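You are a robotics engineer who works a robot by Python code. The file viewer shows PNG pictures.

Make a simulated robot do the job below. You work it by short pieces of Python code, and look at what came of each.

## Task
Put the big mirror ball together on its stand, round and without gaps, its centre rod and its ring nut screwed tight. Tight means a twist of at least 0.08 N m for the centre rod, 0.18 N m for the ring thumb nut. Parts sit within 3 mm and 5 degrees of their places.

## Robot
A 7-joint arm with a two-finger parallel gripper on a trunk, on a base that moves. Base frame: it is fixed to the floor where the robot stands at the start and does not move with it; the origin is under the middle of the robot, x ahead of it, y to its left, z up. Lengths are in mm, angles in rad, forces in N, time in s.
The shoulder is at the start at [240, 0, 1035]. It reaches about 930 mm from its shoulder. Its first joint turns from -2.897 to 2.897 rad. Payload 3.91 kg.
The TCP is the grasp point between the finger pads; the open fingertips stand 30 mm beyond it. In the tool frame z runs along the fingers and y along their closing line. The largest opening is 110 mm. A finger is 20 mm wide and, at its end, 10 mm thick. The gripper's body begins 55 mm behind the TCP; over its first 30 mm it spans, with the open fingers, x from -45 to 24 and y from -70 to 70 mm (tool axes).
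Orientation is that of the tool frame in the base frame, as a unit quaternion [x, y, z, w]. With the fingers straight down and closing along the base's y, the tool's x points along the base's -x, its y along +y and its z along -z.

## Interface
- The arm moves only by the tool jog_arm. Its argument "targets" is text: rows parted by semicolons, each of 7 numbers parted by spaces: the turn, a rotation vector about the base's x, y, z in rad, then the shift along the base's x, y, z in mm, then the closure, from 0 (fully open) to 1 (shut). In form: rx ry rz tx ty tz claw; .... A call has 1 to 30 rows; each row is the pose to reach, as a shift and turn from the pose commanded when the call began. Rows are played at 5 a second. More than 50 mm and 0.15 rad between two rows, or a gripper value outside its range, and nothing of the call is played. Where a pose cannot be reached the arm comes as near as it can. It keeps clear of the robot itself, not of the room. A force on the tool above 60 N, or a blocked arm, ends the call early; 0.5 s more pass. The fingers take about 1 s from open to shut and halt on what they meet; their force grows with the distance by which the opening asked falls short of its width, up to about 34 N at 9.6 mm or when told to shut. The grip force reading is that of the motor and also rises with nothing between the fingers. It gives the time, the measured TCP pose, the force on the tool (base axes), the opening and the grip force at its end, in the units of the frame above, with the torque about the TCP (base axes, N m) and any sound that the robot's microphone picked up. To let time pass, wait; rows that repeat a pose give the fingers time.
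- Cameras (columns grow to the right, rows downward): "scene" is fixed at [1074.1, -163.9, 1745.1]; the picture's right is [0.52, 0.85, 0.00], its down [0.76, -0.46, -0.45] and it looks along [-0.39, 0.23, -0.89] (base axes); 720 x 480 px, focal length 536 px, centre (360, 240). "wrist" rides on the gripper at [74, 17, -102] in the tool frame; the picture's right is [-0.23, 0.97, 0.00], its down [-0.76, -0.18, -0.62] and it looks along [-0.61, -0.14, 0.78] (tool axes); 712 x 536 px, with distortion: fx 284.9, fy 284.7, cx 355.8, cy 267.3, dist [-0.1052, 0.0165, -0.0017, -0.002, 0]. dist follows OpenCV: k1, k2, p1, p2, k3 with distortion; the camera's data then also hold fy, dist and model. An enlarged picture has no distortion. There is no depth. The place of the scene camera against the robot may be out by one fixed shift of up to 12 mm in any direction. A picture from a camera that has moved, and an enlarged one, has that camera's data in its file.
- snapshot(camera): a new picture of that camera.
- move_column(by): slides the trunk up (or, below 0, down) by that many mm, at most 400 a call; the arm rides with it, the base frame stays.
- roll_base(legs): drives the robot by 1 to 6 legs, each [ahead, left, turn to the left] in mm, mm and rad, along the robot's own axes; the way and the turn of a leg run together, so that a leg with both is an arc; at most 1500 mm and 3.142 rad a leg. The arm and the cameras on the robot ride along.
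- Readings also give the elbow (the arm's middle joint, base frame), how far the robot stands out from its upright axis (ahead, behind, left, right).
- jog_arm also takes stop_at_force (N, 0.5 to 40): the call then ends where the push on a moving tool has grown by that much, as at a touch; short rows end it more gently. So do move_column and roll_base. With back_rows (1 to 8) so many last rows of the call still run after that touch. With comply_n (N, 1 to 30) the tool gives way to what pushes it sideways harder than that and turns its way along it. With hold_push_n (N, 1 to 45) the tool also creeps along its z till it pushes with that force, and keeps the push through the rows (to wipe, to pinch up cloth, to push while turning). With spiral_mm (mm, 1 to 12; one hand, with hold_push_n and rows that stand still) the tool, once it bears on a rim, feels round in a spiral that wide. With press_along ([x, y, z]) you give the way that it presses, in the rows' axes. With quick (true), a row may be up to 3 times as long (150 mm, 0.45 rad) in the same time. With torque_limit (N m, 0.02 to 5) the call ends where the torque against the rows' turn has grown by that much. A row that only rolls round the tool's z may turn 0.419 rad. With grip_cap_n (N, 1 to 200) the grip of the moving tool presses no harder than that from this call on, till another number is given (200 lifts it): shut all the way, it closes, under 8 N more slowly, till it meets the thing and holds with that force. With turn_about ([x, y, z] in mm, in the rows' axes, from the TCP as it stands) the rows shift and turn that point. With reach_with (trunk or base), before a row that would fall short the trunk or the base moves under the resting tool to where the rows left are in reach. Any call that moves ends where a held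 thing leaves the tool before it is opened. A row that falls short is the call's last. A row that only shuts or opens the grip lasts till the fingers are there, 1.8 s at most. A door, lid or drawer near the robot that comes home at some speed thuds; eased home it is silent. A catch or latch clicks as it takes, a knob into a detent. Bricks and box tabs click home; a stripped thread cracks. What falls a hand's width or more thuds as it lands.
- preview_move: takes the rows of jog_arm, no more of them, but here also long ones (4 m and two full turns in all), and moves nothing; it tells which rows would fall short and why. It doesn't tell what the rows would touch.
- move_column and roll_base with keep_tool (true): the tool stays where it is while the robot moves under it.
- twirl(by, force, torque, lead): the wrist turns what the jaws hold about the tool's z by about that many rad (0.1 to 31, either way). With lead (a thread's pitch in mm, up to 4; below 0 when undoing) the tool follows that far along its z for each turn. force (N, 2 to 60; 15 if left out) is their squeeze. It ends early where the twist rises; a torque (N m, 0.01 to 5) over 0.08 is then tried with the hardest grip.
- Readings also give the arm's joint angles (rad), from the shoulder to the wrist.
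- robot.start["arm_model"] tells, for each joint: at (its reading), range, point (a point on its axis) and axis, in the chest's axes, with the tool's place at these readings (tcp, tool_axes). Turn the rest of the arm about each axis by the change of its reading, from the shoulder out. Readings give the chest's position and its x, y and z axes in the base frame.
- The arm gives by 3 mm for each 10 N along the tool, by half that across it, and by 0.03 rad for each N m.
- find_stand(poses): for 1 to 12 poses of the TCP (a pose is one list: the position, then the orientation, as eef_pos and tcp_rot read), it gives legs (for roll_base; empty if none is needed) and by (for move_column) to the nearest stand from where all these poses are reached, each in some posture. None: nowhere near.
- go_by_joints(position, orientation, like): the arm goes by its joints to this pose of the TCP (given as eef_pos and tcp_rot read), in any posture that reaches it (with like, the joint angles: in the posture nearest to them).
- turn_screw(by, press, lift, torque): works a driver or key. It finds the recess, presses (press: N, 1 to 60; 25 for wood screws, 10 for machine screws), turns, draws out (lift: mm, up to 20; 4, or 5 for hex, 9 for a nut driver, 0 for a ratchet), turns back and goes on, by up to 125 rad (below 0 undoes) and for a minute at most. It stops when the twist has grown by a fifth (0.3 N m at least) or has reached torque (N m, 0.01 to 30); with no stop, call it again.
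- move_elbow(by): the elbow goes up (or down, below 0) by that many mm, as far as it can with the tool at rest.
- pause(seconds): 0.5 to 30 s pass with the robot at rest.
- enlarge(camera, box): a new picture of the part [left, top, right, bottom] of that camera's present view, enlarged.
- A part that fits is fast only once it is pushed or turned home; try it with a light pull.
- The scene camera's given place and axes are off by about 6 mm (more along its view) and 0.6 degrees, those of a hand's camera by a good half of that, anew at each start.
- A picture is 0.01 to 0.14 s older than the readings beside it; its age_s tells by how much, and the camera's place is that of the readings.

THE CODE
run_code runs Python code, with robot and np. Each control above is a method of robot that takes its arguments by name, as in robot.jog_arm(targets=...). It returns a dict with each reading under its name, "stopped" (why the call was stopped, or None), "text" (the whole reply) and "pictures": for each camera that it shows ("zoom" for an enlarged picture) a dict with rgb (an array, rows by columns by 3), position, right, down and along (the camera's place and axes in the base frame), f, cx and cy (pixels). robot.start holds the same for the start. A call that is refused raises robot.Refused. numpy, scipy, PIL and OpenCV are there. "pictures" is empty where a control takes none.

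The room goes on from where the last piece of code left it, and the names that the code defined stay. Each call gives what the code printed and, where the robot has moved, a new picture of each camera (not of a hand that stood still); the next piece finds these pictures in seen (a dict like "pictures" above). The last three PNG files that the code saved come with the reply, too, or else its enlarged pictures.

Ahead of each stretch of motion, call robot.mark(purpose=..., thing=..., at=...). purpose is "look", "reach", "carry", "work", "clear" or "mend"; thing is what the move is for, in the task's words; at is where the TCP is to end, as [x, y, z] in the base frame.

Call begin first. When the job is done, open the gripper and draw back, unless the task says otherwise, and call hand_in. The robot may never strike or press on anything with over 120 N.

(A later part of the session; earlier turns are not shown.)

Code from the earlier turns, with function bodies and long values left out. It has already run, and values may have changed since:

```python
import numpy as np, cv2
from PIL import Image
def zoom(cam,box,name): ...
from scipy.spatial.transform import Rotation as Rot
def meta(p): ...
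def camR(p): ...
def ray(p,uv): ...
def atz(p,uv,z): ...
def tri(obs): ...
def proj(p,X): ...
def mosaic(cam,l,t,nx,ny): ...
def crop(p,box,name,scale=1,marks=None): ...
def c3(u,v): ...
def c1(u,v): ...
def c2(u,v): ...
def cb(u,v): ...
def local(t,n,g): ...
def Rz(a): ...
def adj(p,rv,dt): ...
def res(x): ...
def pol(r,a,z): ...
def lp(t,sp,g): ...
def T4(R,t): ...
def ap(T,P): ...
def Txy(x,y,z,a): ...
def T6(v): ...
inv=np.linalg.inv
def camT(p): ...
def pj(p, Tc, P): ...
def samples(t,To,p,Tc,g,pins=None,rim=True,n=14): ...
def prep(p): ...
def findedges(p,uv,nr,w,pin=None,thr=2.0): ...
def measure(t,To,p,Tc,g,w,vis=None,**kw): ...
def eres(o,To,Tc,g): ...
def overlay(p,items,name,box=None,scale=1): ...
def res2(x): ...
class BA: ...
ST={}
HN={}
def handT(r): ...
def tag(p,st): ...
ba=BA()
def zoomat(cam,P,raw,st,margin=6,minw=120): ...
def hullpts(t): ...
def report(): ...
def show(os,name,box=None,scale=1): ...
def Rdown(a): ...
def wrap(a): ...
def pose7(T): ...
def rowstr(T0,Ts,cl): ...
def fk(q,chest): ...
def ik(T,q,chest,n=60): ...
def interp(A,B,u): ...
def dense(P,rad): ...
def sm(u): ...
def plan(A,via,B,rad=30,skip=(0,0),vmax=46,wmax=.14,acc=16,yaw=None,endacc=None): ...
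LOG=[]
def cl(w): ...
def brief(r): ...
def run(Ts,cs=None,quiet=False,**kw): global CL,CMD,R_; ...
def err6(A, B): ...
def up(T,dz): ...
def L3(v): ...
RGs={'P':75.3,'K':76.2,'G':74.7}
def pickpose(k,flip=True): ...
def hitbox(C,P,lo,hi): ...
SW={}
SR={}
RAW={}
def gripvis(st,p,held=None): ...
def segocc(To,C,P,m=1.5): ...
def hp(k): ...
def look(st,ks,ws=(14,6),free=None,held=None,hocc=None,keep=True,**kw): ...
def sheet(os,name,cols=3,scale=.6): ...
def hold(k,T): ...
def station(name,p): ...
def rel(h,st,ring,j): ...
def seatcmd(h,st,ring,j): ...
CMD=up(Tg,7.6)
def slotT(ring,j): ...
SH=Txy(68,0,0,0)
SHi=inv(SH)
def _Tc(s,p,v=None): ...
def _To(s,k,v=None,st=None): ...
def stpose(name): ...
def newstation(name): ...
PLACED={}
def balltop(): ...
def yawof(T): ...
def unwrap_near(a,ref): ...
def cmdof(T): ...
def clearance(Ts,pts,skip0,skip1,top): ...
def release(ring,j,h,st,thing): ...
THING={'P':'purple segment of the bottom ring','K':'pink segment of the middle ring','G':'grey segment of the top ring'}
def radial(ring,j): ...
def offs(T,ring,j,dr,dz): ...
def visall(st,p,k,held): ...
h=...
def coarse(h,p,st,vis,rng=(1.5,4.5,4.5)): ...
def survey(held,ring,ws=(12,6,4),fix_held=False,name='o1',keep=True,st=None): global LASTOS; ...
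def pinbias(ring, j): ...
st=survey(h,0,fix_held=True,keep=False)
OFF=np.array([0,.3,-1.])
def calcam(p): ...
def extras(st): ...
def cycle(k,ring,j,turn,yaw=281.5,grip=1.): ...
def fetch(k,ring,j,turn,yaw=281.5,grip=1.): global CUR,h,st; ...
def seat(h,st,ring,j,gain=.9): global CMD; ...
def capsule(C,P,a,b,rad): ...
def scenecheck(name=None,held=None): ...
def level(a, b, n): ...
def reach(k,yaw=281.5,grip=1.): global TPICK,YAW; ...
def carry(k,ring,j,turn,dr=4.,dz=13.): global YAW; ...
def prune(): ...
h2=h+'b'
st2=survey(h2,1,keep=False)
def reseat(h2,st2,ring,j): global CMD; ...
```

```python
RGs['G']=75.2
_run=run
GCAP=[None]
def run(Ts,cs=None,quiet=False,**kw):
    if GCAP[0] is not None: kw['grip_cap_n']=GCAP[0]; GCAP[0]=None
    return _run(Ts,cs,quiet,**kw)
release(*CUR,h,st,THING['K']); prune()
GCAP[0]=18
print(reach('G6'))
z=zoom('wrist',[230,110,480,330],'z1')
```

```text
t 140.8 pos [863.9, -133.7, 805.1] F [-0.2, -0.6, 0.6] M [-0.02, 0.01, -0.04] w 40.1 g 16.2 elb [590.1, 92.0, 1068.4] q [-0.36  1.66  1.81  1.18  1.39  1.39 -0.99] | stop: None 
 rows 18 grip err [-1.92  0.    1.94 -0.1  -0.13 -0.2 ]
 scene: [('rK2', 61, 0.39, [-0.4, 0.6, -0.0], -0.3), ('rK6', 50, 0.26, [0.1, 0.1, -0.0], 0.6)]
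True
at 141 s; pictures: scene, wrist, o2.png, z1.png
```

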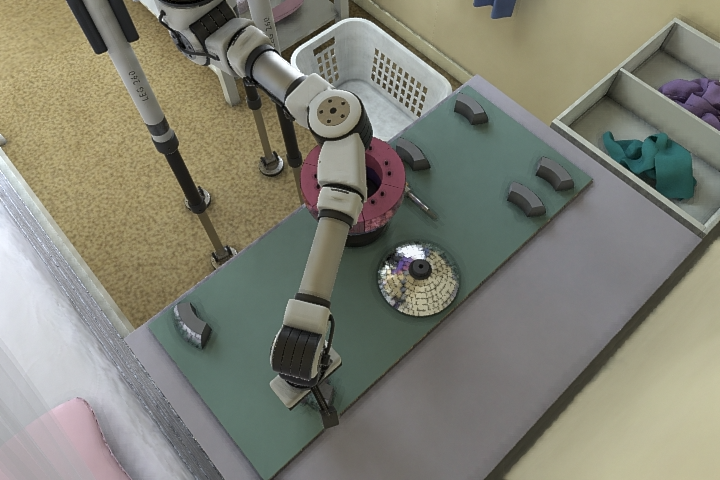

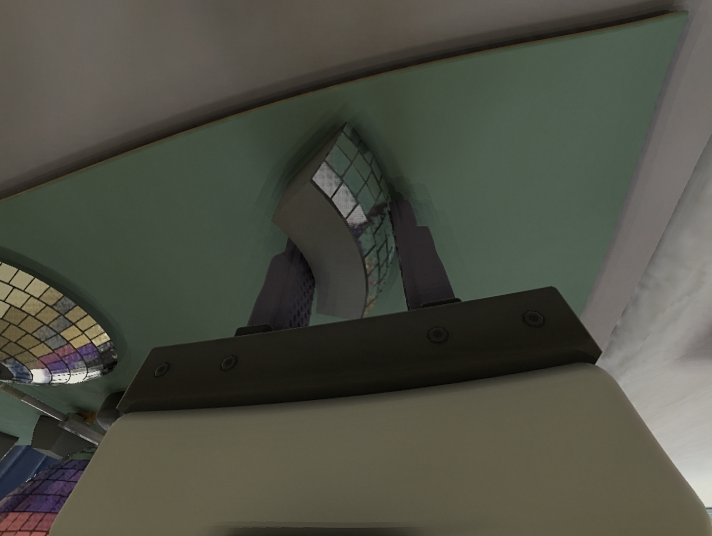

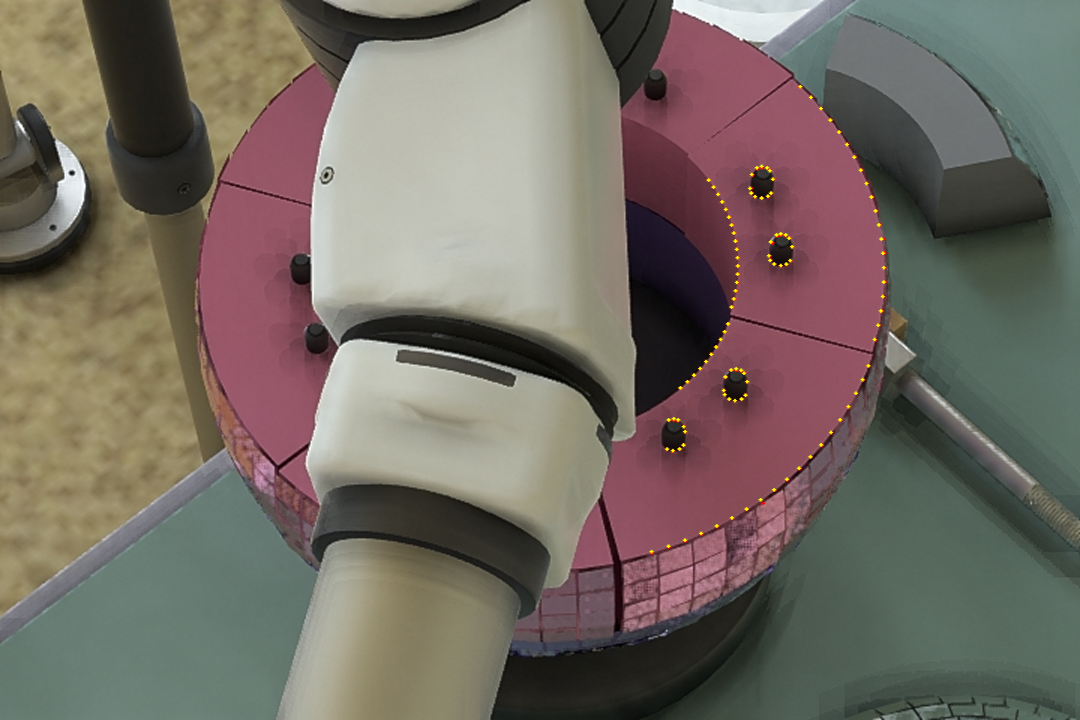

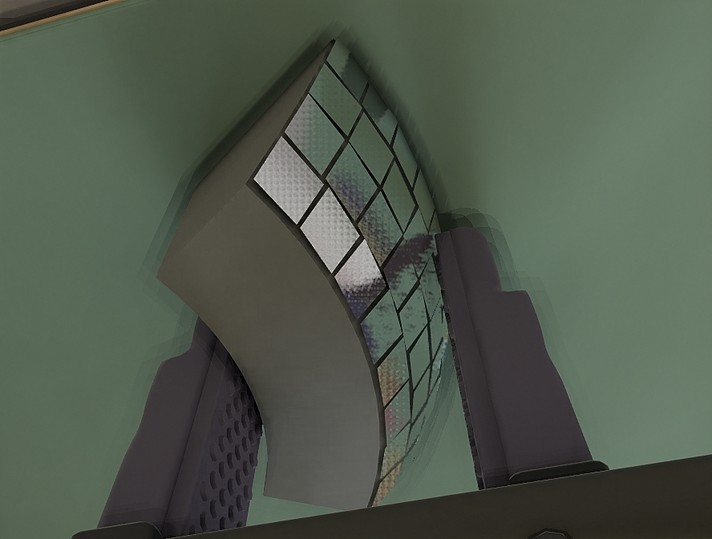

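```python
def gripvis(st,p,held=None,tight=False):
    Th=ST[st]; w=SW[st]/2; Ti=inv(Th); C=ap(Ti,ba.Tc(p)[:3,3]); y0=.8 if tight else -1
    def vis(P):
        Q=ap(Ti,P); h=hitbox(C,Q,[-47,-74,-95],[25.5 if tight else 27,74,-53])
        for s in (-1,1):
            for (x,y1,z0,z1) in ((12,13,-5,32),(15,22,-56,2)):
                ys=sorted([s*(w+y0),s*(w+y1)]); h|=hitbox(C,Q,[-x,ys[0],z0],[x,ys[1],z1])
        return ~h
    return vis
def visall(st,p,k,held):
    base=gripvis(st,p,tight=(k==held)); C=ba.Tc(p)[:3,3]
    occ=[ba.To(o) for o in PLACED.values() if o!=k]+([ba.To(held,None,st)] if held and held!=k else [])
    def vis(P):
        ok=base(P)
        for To in occ:
            if k[0] in 'rh' and To[2,3]<ba.To(k,None,st)[2,3]-20: continue
            ok&=~segocc(To,C,P,m=(1. if k==held else 2.))
        return ok
    return vis
_find=findedges
def measure(t,To,p,Tc,g,w,vis=None,**kw):
    sp,nr=samples(t,To,p,Tc,g,**kw); P=ap(To,lp(t,sp,g)); uv=pj(p,Tc,P); pin=sp[:,0]==4
    if t=='G':   # top face against its dark rim: brighter inward
        m=sp[:,0]==1; inn=pj(p,Tc,ap(To,lp(t,sp,g)*[.98,.98,1]))-uv; sg=np.sign((inn*nr).sum(1)); nr=np.where(m[:,None],nr*sg[:,None],nr); pin=pin|m
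    q,ok=findedges(p,uv,nr,w,pin=pin)
    if vis is not None: ok&=vis(P)
    return dict(t=t,sp=sp[ok],nr=nr[ok],q=q[ok],p=p)
newstation('g'); hh='hG6t'; HN[hh]=inv(TPICK)@ba.To('G6'); ba.add(hh,np.zeros(6),[.03]*3+[2,2,2.])
p=tag(robot.enlarge(camera='wrist',box=[255,110,420,335])['pictures']['zoom'],'g')
print(coarse(hh,p,'g',visall('g',p,hh,hh)))
for rim in (False,True):
    for w in (6,4):
        o=ba.see(p,hh,w,st='g',vis=visall('g',p,hh,hh),n=20,rim=rim); ba.solve(free=[hh],it=3,obs=[o])
    D=inv(ba.To('G6'))@ba.To(hh,None,'g')
    print(rim,len(o['q']),np.median(abs(ba.r(o))),np.degrees(ba.v[hh][:3]),ba.v[hh][3:],'sd',np.degrees(ba.sd[hh][:3]),ba.sd[hh][3:],'vs table',ap(D,[68,0,0])-[68,0,0],np.degrees(Rot.from_matrix(D[:3,:3]).as_rotvec()))
print(ba.r(o)[o['sp'][:,0]==1])
show([o],'o1',scale=1.5);
```

```text
[1.5 3.  1. ]
False 31 0.26512656217130626 [-0.21  0.27  0.59] [ 0.54  1.8  -1.34] sd [1.06 1.51 0.46] [1.01 1.12 1.51] vs table [-0.23  0.06  0.7 ] [-0.11  0.14  0.44]
True 48 0.166095822958985 [-0.17  0.27  0.6 ] [ 0.5   1.79 -1.44] sd [0.99 1.1  0.3 ] [0.88 0.92 0.76] vs table [-0.27  0.05  0.59] [-0.06  0.14  0.45]
[-0.1   0.02 -0.18  0.13 -0.26  0.1  -0.06  0.    0.08 -0.02  0.35 -0.    0.06  0.11 -0.19  0.09 -0.29]
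at 141 s; pictures: o1.png
```

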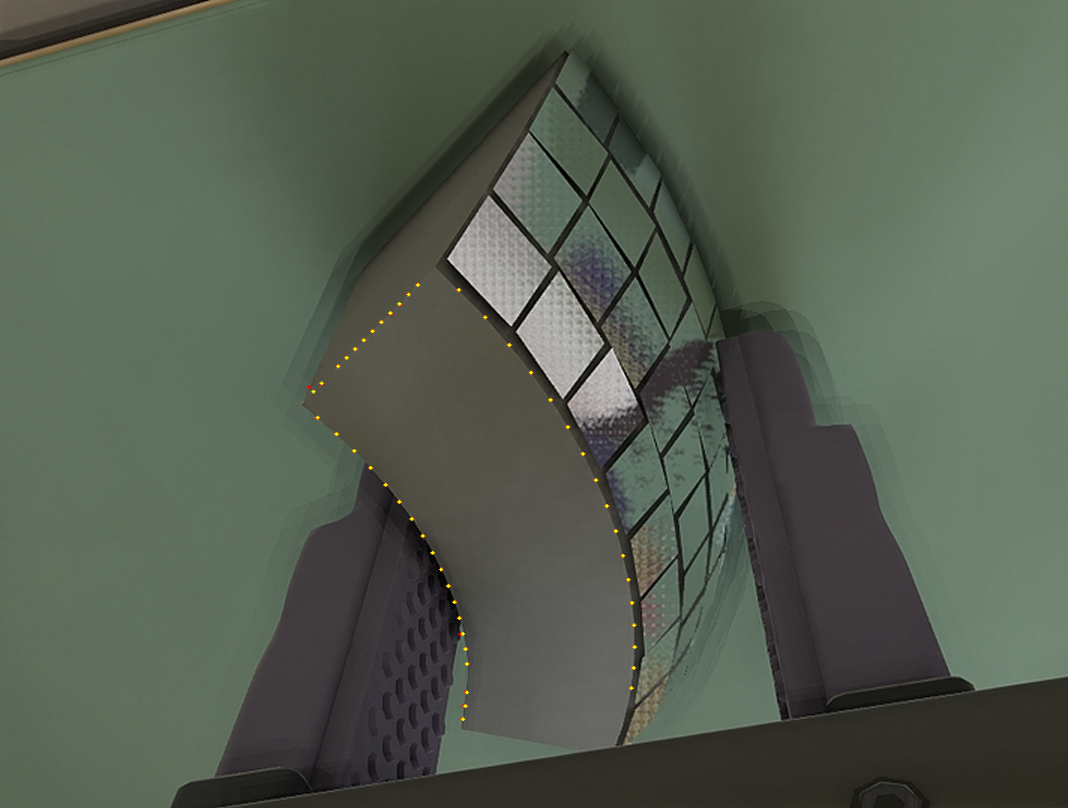

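```python
import inspect
def gripvis(st,p,held=None,tight=False):
    Th=ST[st]; w=SW[st]/2; Ti=inv(Th); C=ap(Ti,ba.Tc(p)[:3,3]); y0=.8 if tight else -1
    q=dict(RAW[st]); q['st']=st; q=calcam(q)
    def vis(P):
        Q=ap(Ti,P)
        if tight:
            uv=proj(q,P); h=uv[:,1]>346-(uv[:,0]-150)*59/405+2.5-3.5
        else: h=hitbox(C,Q,[-47,-74,-95],[27,74,-53])
        for s in (-1,1):
            for (x,y1,z0,z1) in ((12,13,-5,32),(15,22,-56,2)):
                ys=sorted([s*(w+y0),s*(w+y1)]); h|=hitbox(C,Q,[-x,ys[0],z0],[x,ys[1],z1])
        return ~h
    return vis
_samples=samples
def samples(t,To,p,Tc,g,pins=None,rim=True,n=14):
    sp,nr=_samples(t,To,p,Tc,g,pins,rim,n)
    if t=='G':
        C=ap(inv(To),Tc[:3,3]); V=np.linspace(.1,.88,n*2//3)
        for s in (-1,1):
            nrm=np.array([-np.sin(g['hi']),s*np.cos(g['hi']),0]); c0=pol(g['ri'],s*g['hi'],g['h']/2); v=(C-c0)/np.linalg.norm(C-c0)
            if .05<v@nrm<=.15:
                rows=np.array([[2,s,v_,0] for v_ in V]+[[3,s,v_,0] for v_ in V if v_<.7],float); r2=rows.copy(); r2[:,2]+=1e-3
                d=pj(p,Tc,ap(To,lp(t,r2,g)))-pj(p,Tc,ap(To,lp(t,rows,g))); d/=np.linalg.norm(d,axis=1)[:,None]
                sp=np.vstack([sp,rows]); nr=np.vstack([nr,np.stack([d[:,1],-d[:,0]],1)])
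    return sp,nr
_pb=pinbias
def pinbias(ring,j): return _pb(ring,j)*(.8 if ring==2 else 1)
seat.__defaults__=(.7,)
h=carry('G6',2,4,0,dr=0); CUR=(2,4); ba.prior[h]=(np.zeros(6),np.array([.012,.03,.03,2,2,2.]))
st=survey(h,2); e=rel(h,st,2,4); print(' held',np.degrees(ba.v[h][:3]),ba.v[h][3:],'rel',e); show([LASTOS[0]],'o2');
```

```text
rows 14 clearance 27.8
t 143.9 pos [608.3, 37.8, 974.1] F [0.0, -0.1, -0.2] M [0.0, -0.02, -0.02] w 39.9 g 15.4 elb [377.6, 315.4, 1161.4] q [-1.26  1.88  1.33  2.18  1.18  1.58 -1.16] | stop: None 
 st 23 [('hG6', 81, 0.11), ('rK1', 65, 1.22), ('rK2', 65, 0.76), ('rK6', 63, 0.45), ('rK4', 29, 0.2)] dst [0.07 0.29 0.14]
 held [0.03 0.88 0.75] [ 0.17  1.93 -1.73] rel [-1.    1.83 13.89  0.22  0.76  0.71]
at 144 s; pictures: scene, wrist, o1.png, o2.png
```

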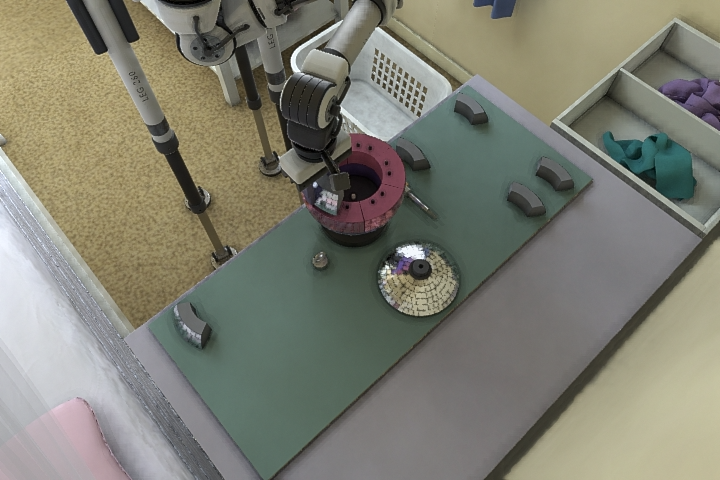

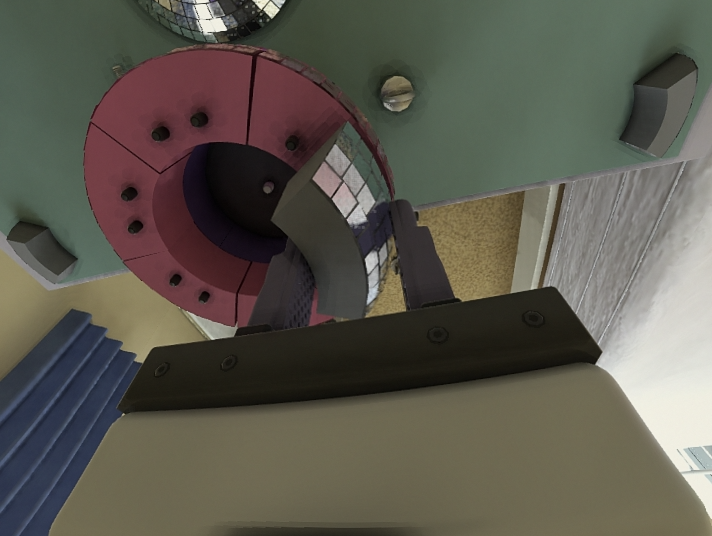

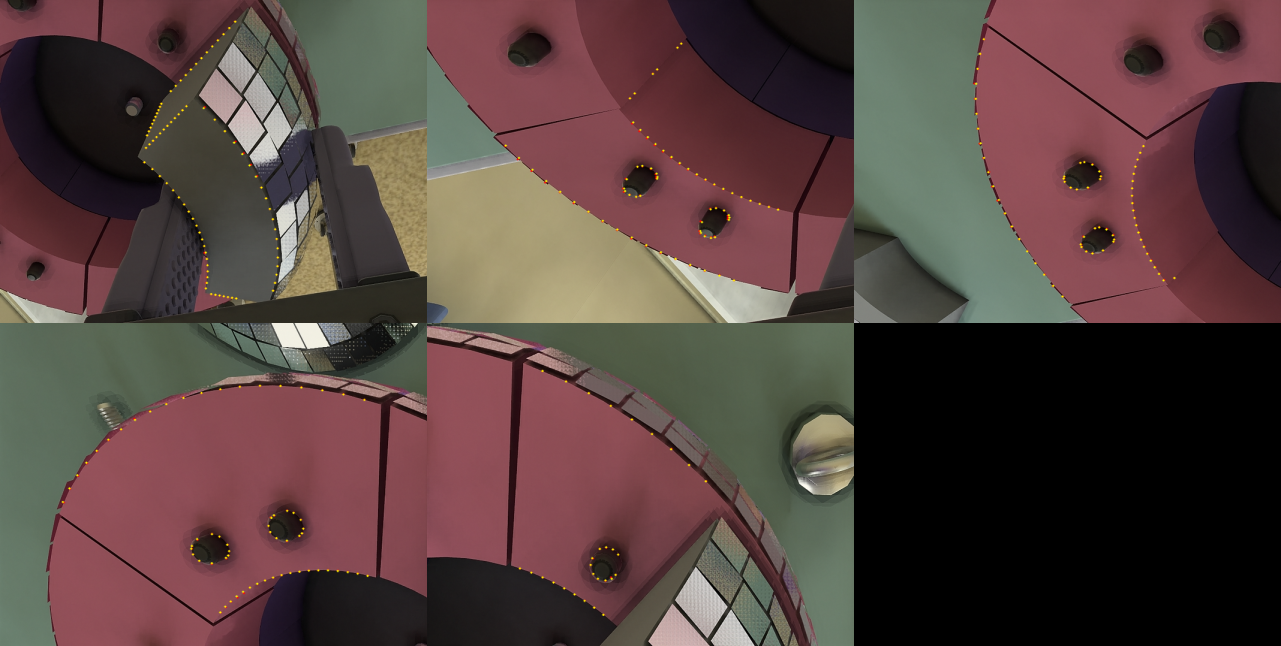

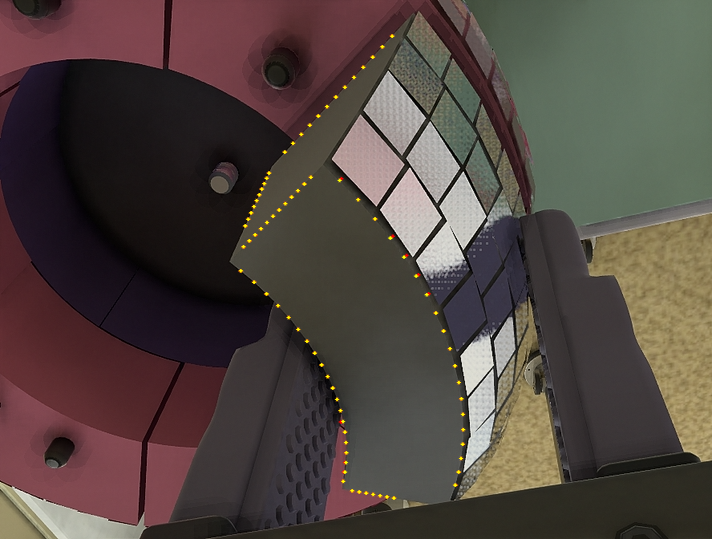

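```python
_carry=carry
def carry(k,*a,**kw):
    h_=_carry(k,*a,**kw)
    if k[0]=='G': ba.prior[h_]=(np.array([0,.012,0,0,0,0.]),np.array([.012,.02,.03,2,2,2.])); ba.v[h_][1]=.012
    return h_
extras(st)
ok=seat(h,st,2,4); print(ok)
if ok:
    st2=survey(h,2,fix_held=True,keep=False,name=None); print('rel',rel(h,st2,2,4))
    prune(); ok=cycle('G5',2,3,-60)
```

```text
t 145.9 pos [608.2, 37.5, 960.7] F [-0.3, 0.5, 1.1] M [0.01, 0.0, 0.0] w 39.9 g 15.4 elb [372.7, 318.3, 1154.3] q [-1.27  1.86  1.35  2.2   1.21  1.55 -1.16] | stop: stopped in row 6: the force on the tool changed by as much as was asked; the commanded pose now lies on the row's line, as far along as the tool got 
 seat: hand err [ 0.78  0.38  0.7   0.09 -0.16  0.09]
True
 st 24 [('hG6', 81, 0.17), ('rK1', 62, 0.9), ('rK2', 66, 0.65), ('rK6', 63, 0.65), ('rK4', 30, 0.72)] dst [-0.24  0.54  0.3 ]
rel [0.54 0.5  0.12 0.26 0.01 0.18]
t 151.5 pos [647.7, -276.4, 801.8] F [0.0, -0.3, 0.0] M [-0.03, -0.02, 0.01] w 40.8 g 16.9 elb [591.6, 72.1, 1092.3] q [-0.3   1.72  1.78  1.84  1.48  1.33 -1.71] | stop: None 
 rows 15 grip err [ 1.28 -0.51 -1.36  0.11  0.01  0.02]
 scene: [('rK1', 17, 1.58, [-0.1, -0.0, 0.1], 0.1), ('rK2', 64, 0.52, [-0.5, 0.6, -0.0], -0.3), ('rK6', 64, 0.45, [0.1, 0.1, -0.1], 0.8), ('rK4', 30, 0.42, [0.9, 0.2, -0.1], -0.1), ('rG6', 56, 0.1, [0.0, 0.3, -0.0], 0.0)]
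 rows 16 clearance 17.7
t 155.1 pos [534.5, 55.3, 971.6] F [0.1, -0.7, -0.1] M [0.02, -0.02, 0.0] w 41.1 g 16.1 elb [316.0, 341.7, 1133.6] q [-1.44  1.79  1.21  2.4   1.15  1.65 -0.17] | stop: None 
 st 25 [('hG5', 50, 1.11), ('rK2', 72, 0.13), ('rK6', 67, 0.19), ('rG6', 51, 0.23)] dst [ 0.35 -0.18  0.08]
 held [0.34 1.27 0.82] [0.12 1.94 3.1 ] rel [ 5.87  3.56 15.93  0.52  1.09  0.84]
STOP: check
at 155 s; pictures: scene, wrist, o2.png, o1.png
```

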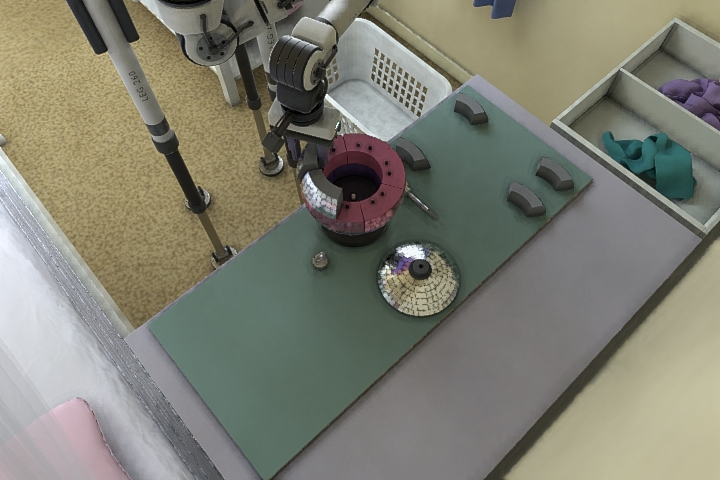

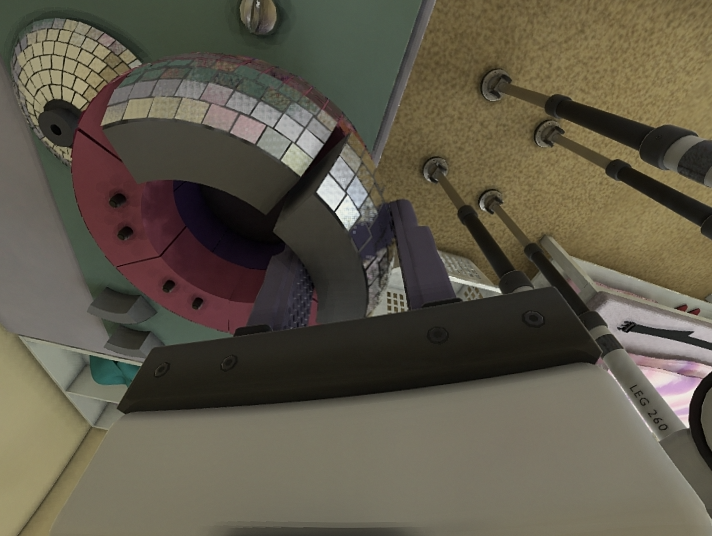

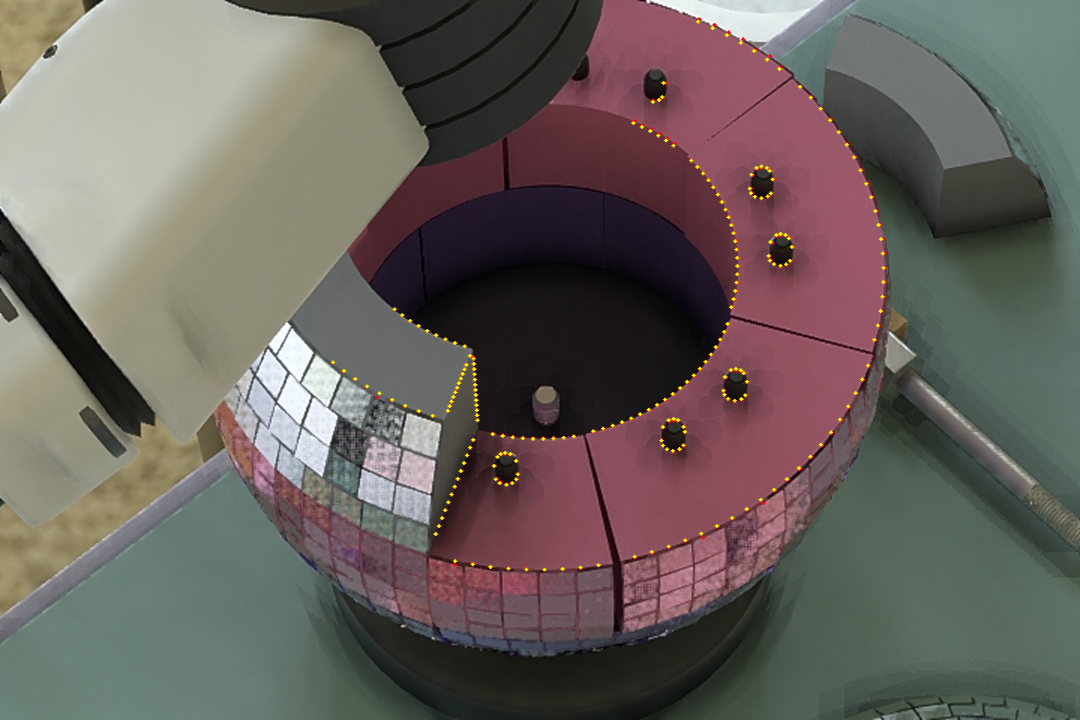

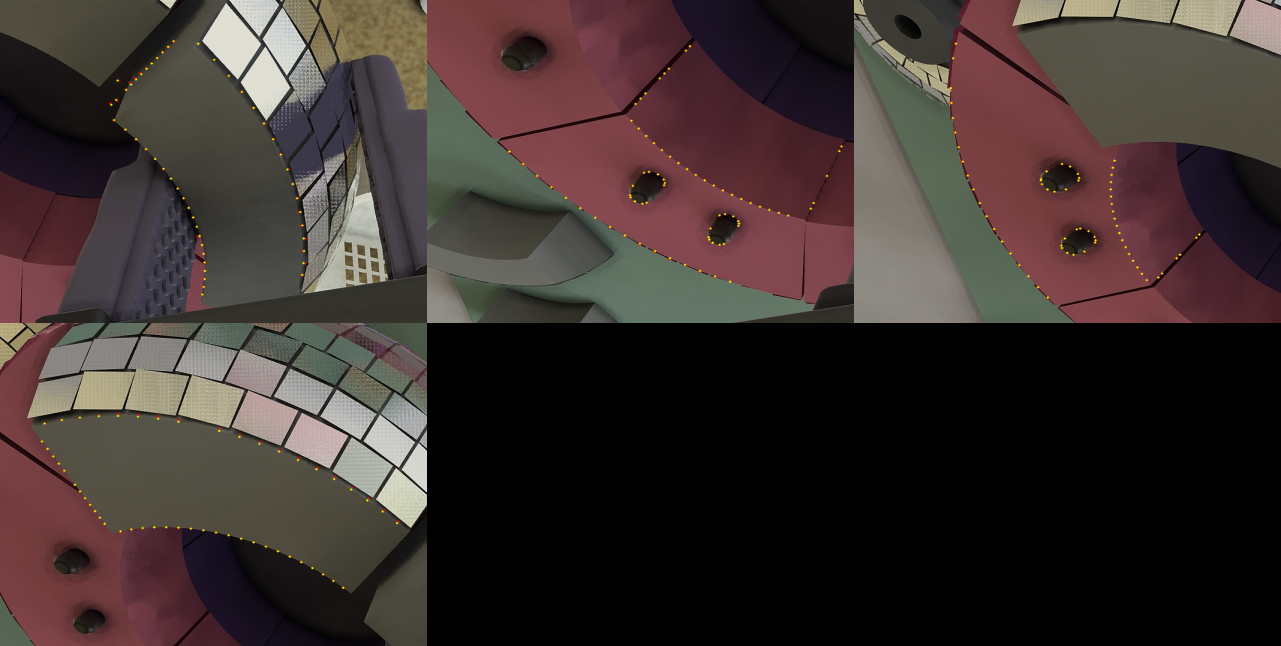

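```python
gr=[l for l in LOG if abs(l['time']-151.5)<.2][-1]
def heldprior(h,k,rd):
    D=SHi@inv(HN[h])@inv(handT(rd))@ba.To(k)@SH
    m=np.array([0,.012 if k[0]=='G' else 0,D[1,3]/150,.15,D[1,3],D[2,3]]); ba.v[h][:]=m; ba.prior[h]=(m.copy(),np.array([.01,.015,.015,.7,.9,.9])); return m
print(heldprior(h,'G5',gr))
coarse.__defaults__=((.5,1.5,1.5),)
ba.obs=[o for o in ba.obs if o['p']['st']!=st]
survey(h,2,st=st,name=None); e=rel(h,st,2,3); print(' held',np.degrees(ba.v[h][:3]),ba.v[h][3:],'rel',e)
o=LASTOS[0]; im=show([o],None,scale=1.5); Image.fromarray(np.clip((im/255.)**.6*300,0,255).astype(np.uint8)).save('o1.png')
```

```text
[ 0.    0.01 -0.01  0.15 -1.15  1.34]
 st 25 [('hG5', 60, 0.2), ('rK2', 72, 0.14), ('rK6', 67, 0.18), ('rG6', 63, 0.15)] dst [ 0.34 -0.23  0.13]
 held [ 0.2   0.62 -0.74] [ 0.01 -1.7   1.56] rel [ 5.71 -0.09 14.34  0.38  0.45 -0.71]
at 155 s; pictures: o1.png
```

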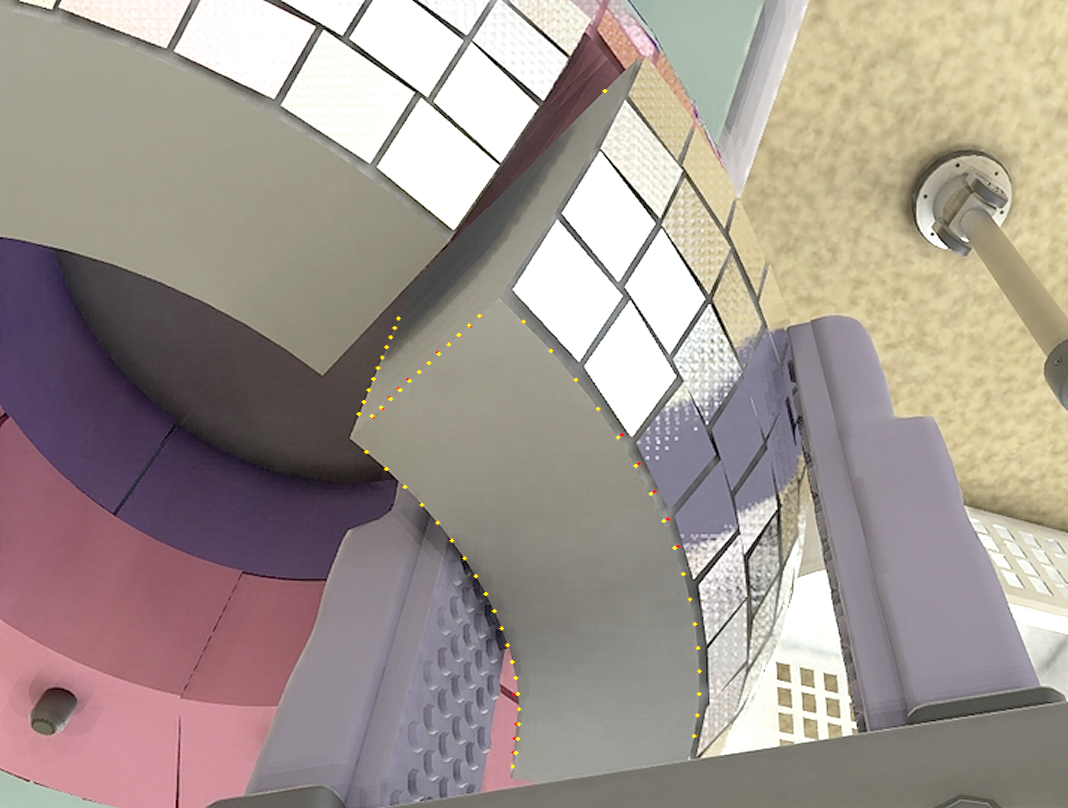

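```python
def fetch(k,ring,j,turn,yaw=281.5,grip=1.):
    global h,st,CUR
    if not reach(k,yaw,grip): print('GRIP FAILED'); return False
    gr=LOG[-1]; nb=sum((ring,(j+d)%6) in PLACED for d in (-1,1))
    h=carry(k,ring,j,turn,dr=[0,6,8][nb]); CUR=(ring,j); m0=heldprior(h,k,gr)
    if R_['stopped'] or not 36<R_['gripper_width']<47: print('CARRY PROBLEM'); return False
    st=survey(h,ring); e=rel(h,st,ring,j); m=np.median(abs(ba.r(LASTOS[0])))
    print(' prior',m0[3:],'held',np.degrees(ba.v[h][:3]),ba.v[h][3:],'rel',e)
    return m<.6 and len(LASTOS[0]['q'])>=25 and abs(e[3:]).max()<3.5 and abs(e[1])<4.5
extras(st)
ok=seat(h,st,2,3); print(ok)
if ok: prune(); ok=cycle('G2',2,2,60)
```

```text
t 157.3 pos [538.9, 59.4, 956.7] F [0.2, 0.3, 1.1] M [-0.01, 0.01, 0.03] w 41.1 g 15.8 elb [315.8, 340.1, 1126.3] q [-1.44  1.78  1.25  2.4   1.19  1.63 -0.17] | stop: stopped in row 7: the force on the tool changed by as much as was asked; the commanded pose now lies on the row's line, as far along as the tool got 
 seat: hand err [-0.52 -0.02  0.02  0.19 -0.19 -0.21]
True
t 163.0 pos [528.3, 300.3, 802.0] F [0.1, -0.2, 1.3] M [0.0, 0.02, -0.02] w 40.8 g 16.3 elb [169.8, 352.2, 1056.4] q [-1.85  1.61  1.7   2.11  1.61  1.45 -0.46] | stop: None 
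 rows 15 grip err [ 1.05  0.28 -1.16  0.34  0.04  0.  ]
 scene: [('rK1', 39, 1.09, [-0.1, -0.0, 0.1], -0.1), ('rK6', 64, 0.46, [0.1, 0.1, -0.1], 0.7), ('rK4', 32, 0.71, [0.9, 0.2, -0.1], -0.1), ('rK3', 20, 0.24, [0.1, -0.1, 0.0], 0.1), ('rG6', 78, 0.24, [0.0, 0.1, -0.1], 0.2), ('rG5', 53, 0.13, [-0.0, -0.4, 0.0], 0.0)]
 rows 14 clearance 18.7
t 166.2 pos [517.8, 137.2, 969.9] F [-0.2, 0.3, -0.4] M [0.0, -0.01, 0.0] w 40.7 g 16.3 elb [224.6, 342.8, 1161.6] q [-1.72  1.87  1.25  2.36  1.13  1.57 -1.94] | stop: None 
 st 26 [('hG2', 70, 0.09), ('rK1', 19, 1.46), ('rK2', 47, 0.4), ('rK6', 60, 0.39), ('rK4', 31, 1.49), ('rK5', 24, 0.8), ('rG6', 27, 0.26)] dst [-0.9   1.06 -0.45]
 prior [0.15 1.1  1.2 ] held [-0.05  0.9   0.07] [0.02 0.75 0.69] rel [ 4.41 -0.3  13.56  0.3   0.77 -0.14]
t 168.4 pos [520.7, 134.2, 957.7] F [0.1, 0.3, 0.6] M [-0.02, 0.02, -0.02] w 40.7 g 16.2 elb [230.4, 342.1, 1160.8] q [-1.7   1.88  1.29  2.37  1.16  1.55 -1.96] | stop: stopped in row 7: the force on the tool changed by as much as was asked; the commanded pose now lies on the row's line, as far along as the tool got 
 seat: hand err [-2.74 -0.36  0.11  0.3  -0.06  0.15]
G2 seated
at 168 s; pictures: scene, wrist, o2.png, o1.png
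```

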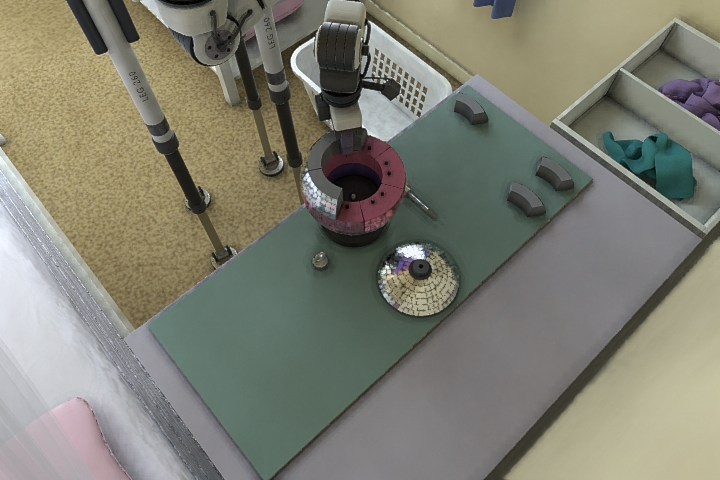

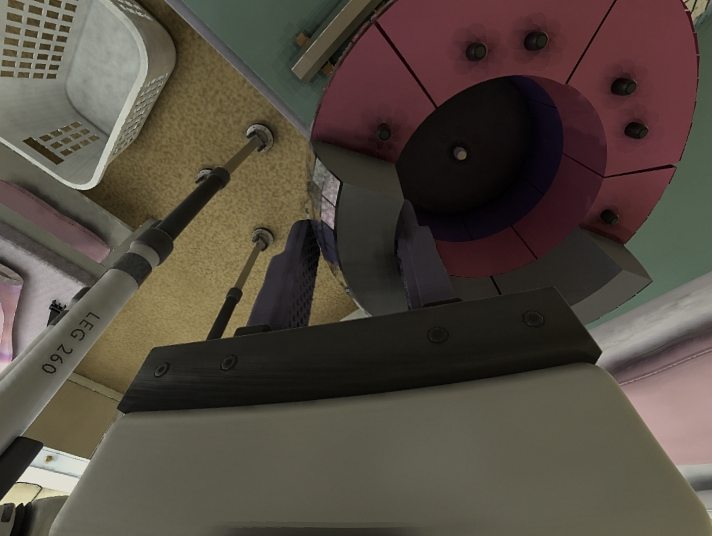

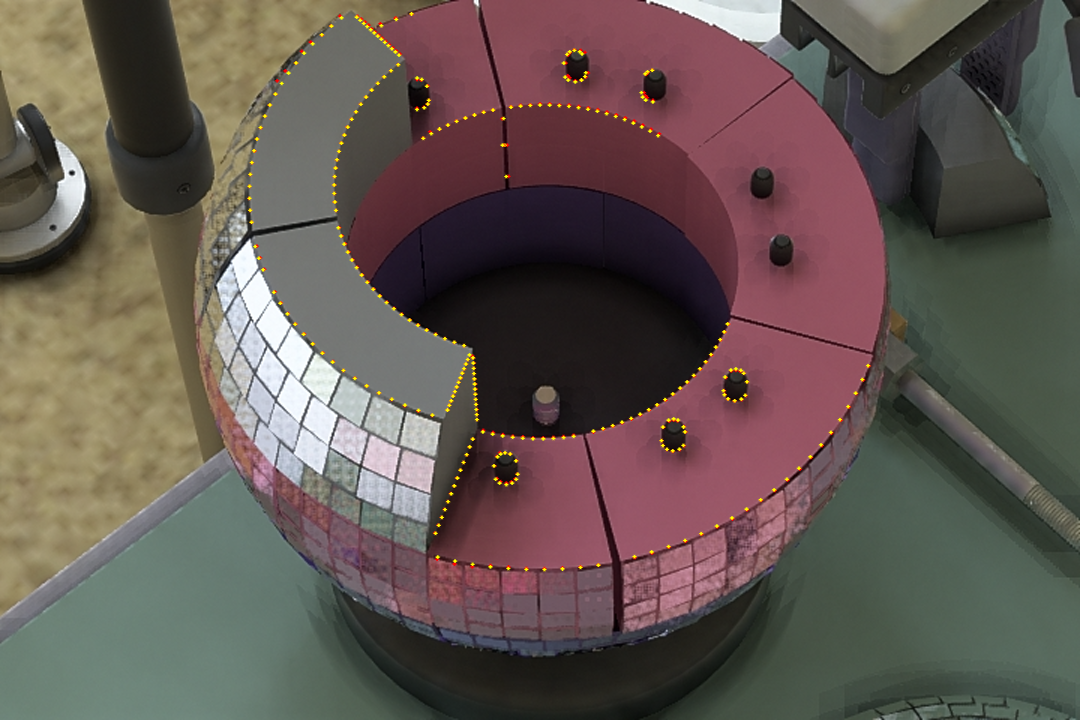

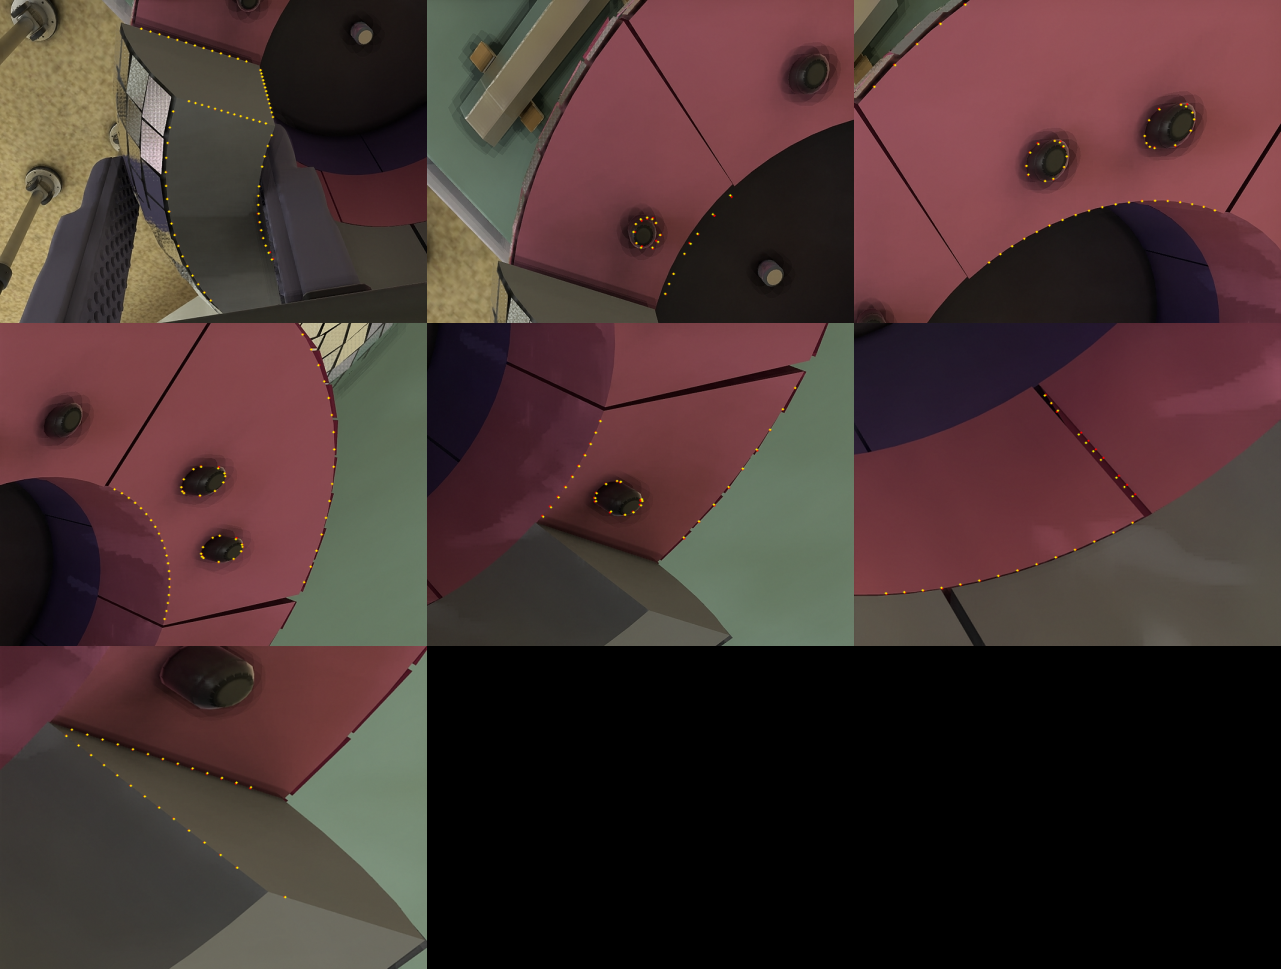

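```python
st2=survey(h,2,keep=False,name=None); print('held',np.degrees(ba.v[h][:3]),ba.v[h][3:],'rel',rel(h,st2,2,2))
for k in PLACED.values():
    if k[1]!='P': print(k,ba.v[k][3:],np.degrees(ba.v[k][:3]))
```

```text
st 27 [('hG2', 71, 0.11), ('rK1', 18, 2.42), ('rK2', 48, 0.92), ('rK6', 59, 0.66), ('rK4', 31, 1.04), ('rK5', 23, 0.57), ('rG6', 24, 0.35)] dst [ 0.1  -0.06  0.28]
held [0.24 0.95 0.07] [0.01 0.84 0.69] rel [2.22 0.4  0.01 0.09 0.05 0.11]
rK1 [-0.21 -0.09  0.24] [0.02 0.   0.09]
rK2 [-0.39  0.55 -0.11] [-0.02 -0.01 -0.38]
rK6 [0.18 0.04 0.02] [-0.01  0.    0.69]
rK4 [ 0.91  0.07 -0.21] [-0.01 -0.03  0.03]
rK5 [-0.53 -0.24  0.18] [-0.01 -0.01  0.1 ]
rK3 [ 0.11 -0.06  0.01] [0.   0.   0.08]
rG6 [0.11 0.01 0.02] [-0.01 -0.01  0.17]
rG5 [-0.05 -0.4   0.04] [0.   0.   0.02]
at 168 s; pictures: 311_zoom.png, 312_zoom.png, 313_zoom.png
```

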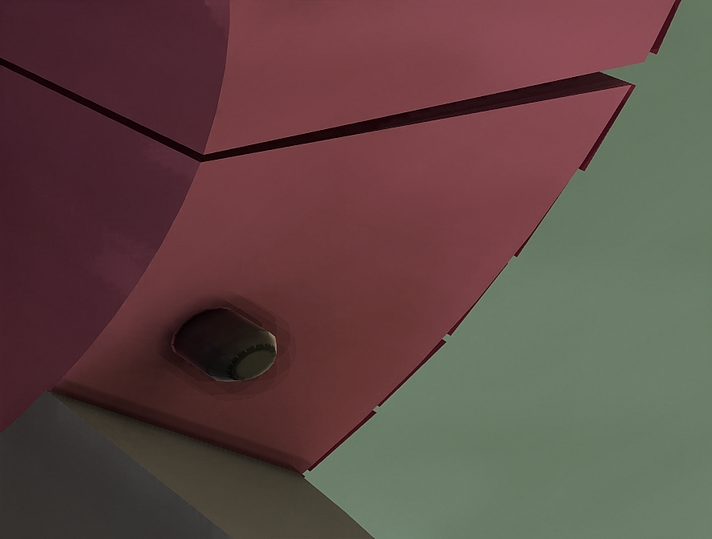

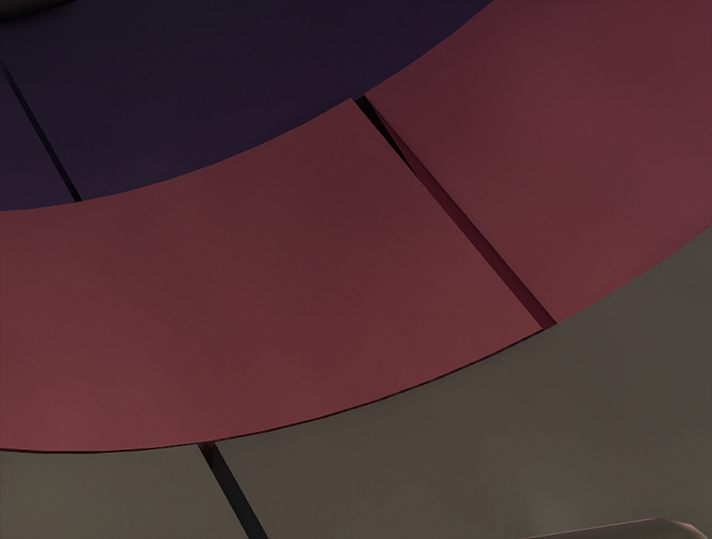

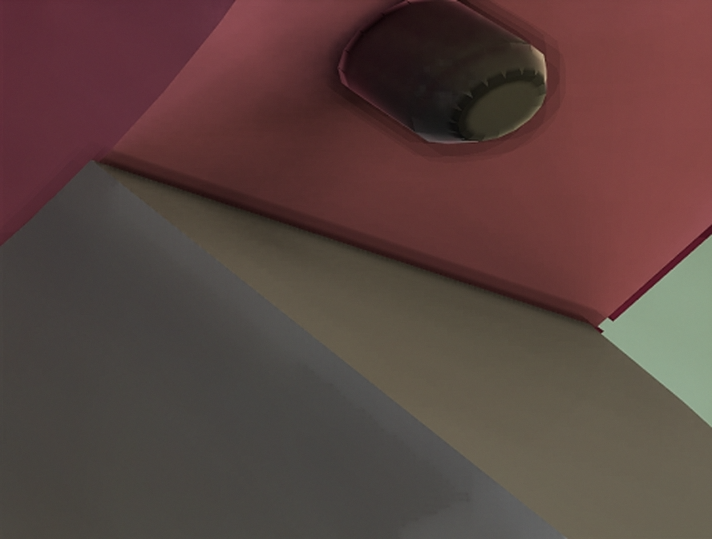

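```python
def trim(h,st2,ring,j,gain=1.):
    e=rel(h,st2,ring,j); T=CMD.copy(); T[:3,3]-=slotT(ring,j)[:3,:3]@[e[0],e[1],0]*gain
    robot.mark(purpose='work',thing=THING[h[1]],at=L3(T[:3,3]))
    r=run([T,T],stop_at_force=6)
    s_=survey(h,ring,keep=False,name='o1'); print('rel',rel(h,s_,ring,j)); return s_
st2=trim(h,st2,2,2,1.05)
```

```text
t 169.2 pos [523.2, 133.3, 957.5] F [-1.0, -0.2, 0.2] M [0.03, 0.02, 0.04] w 40.7 g 16.1 elb [233.8, 343.4, 1163.3] q [-1.69  1.88  1.3   2.37  1.16  1.55 -1.96] | stop: None 
 st 28 [('hG2', 70, 0.1), ('rK1', 31, 1.02), ('rK2', 48, 0.66), ('rK6', 59, 0.51), ('rK4', 31, 1.22), ('rK5', 22, 0.42), ('rG6', 23, 0.32)] dst [-0.22  0.76 -0.42]
rel [-0.89  0.2   0.06  0.02  0.05  0.12]
at 169 s; pictures: scene, wrist, o1.png
```

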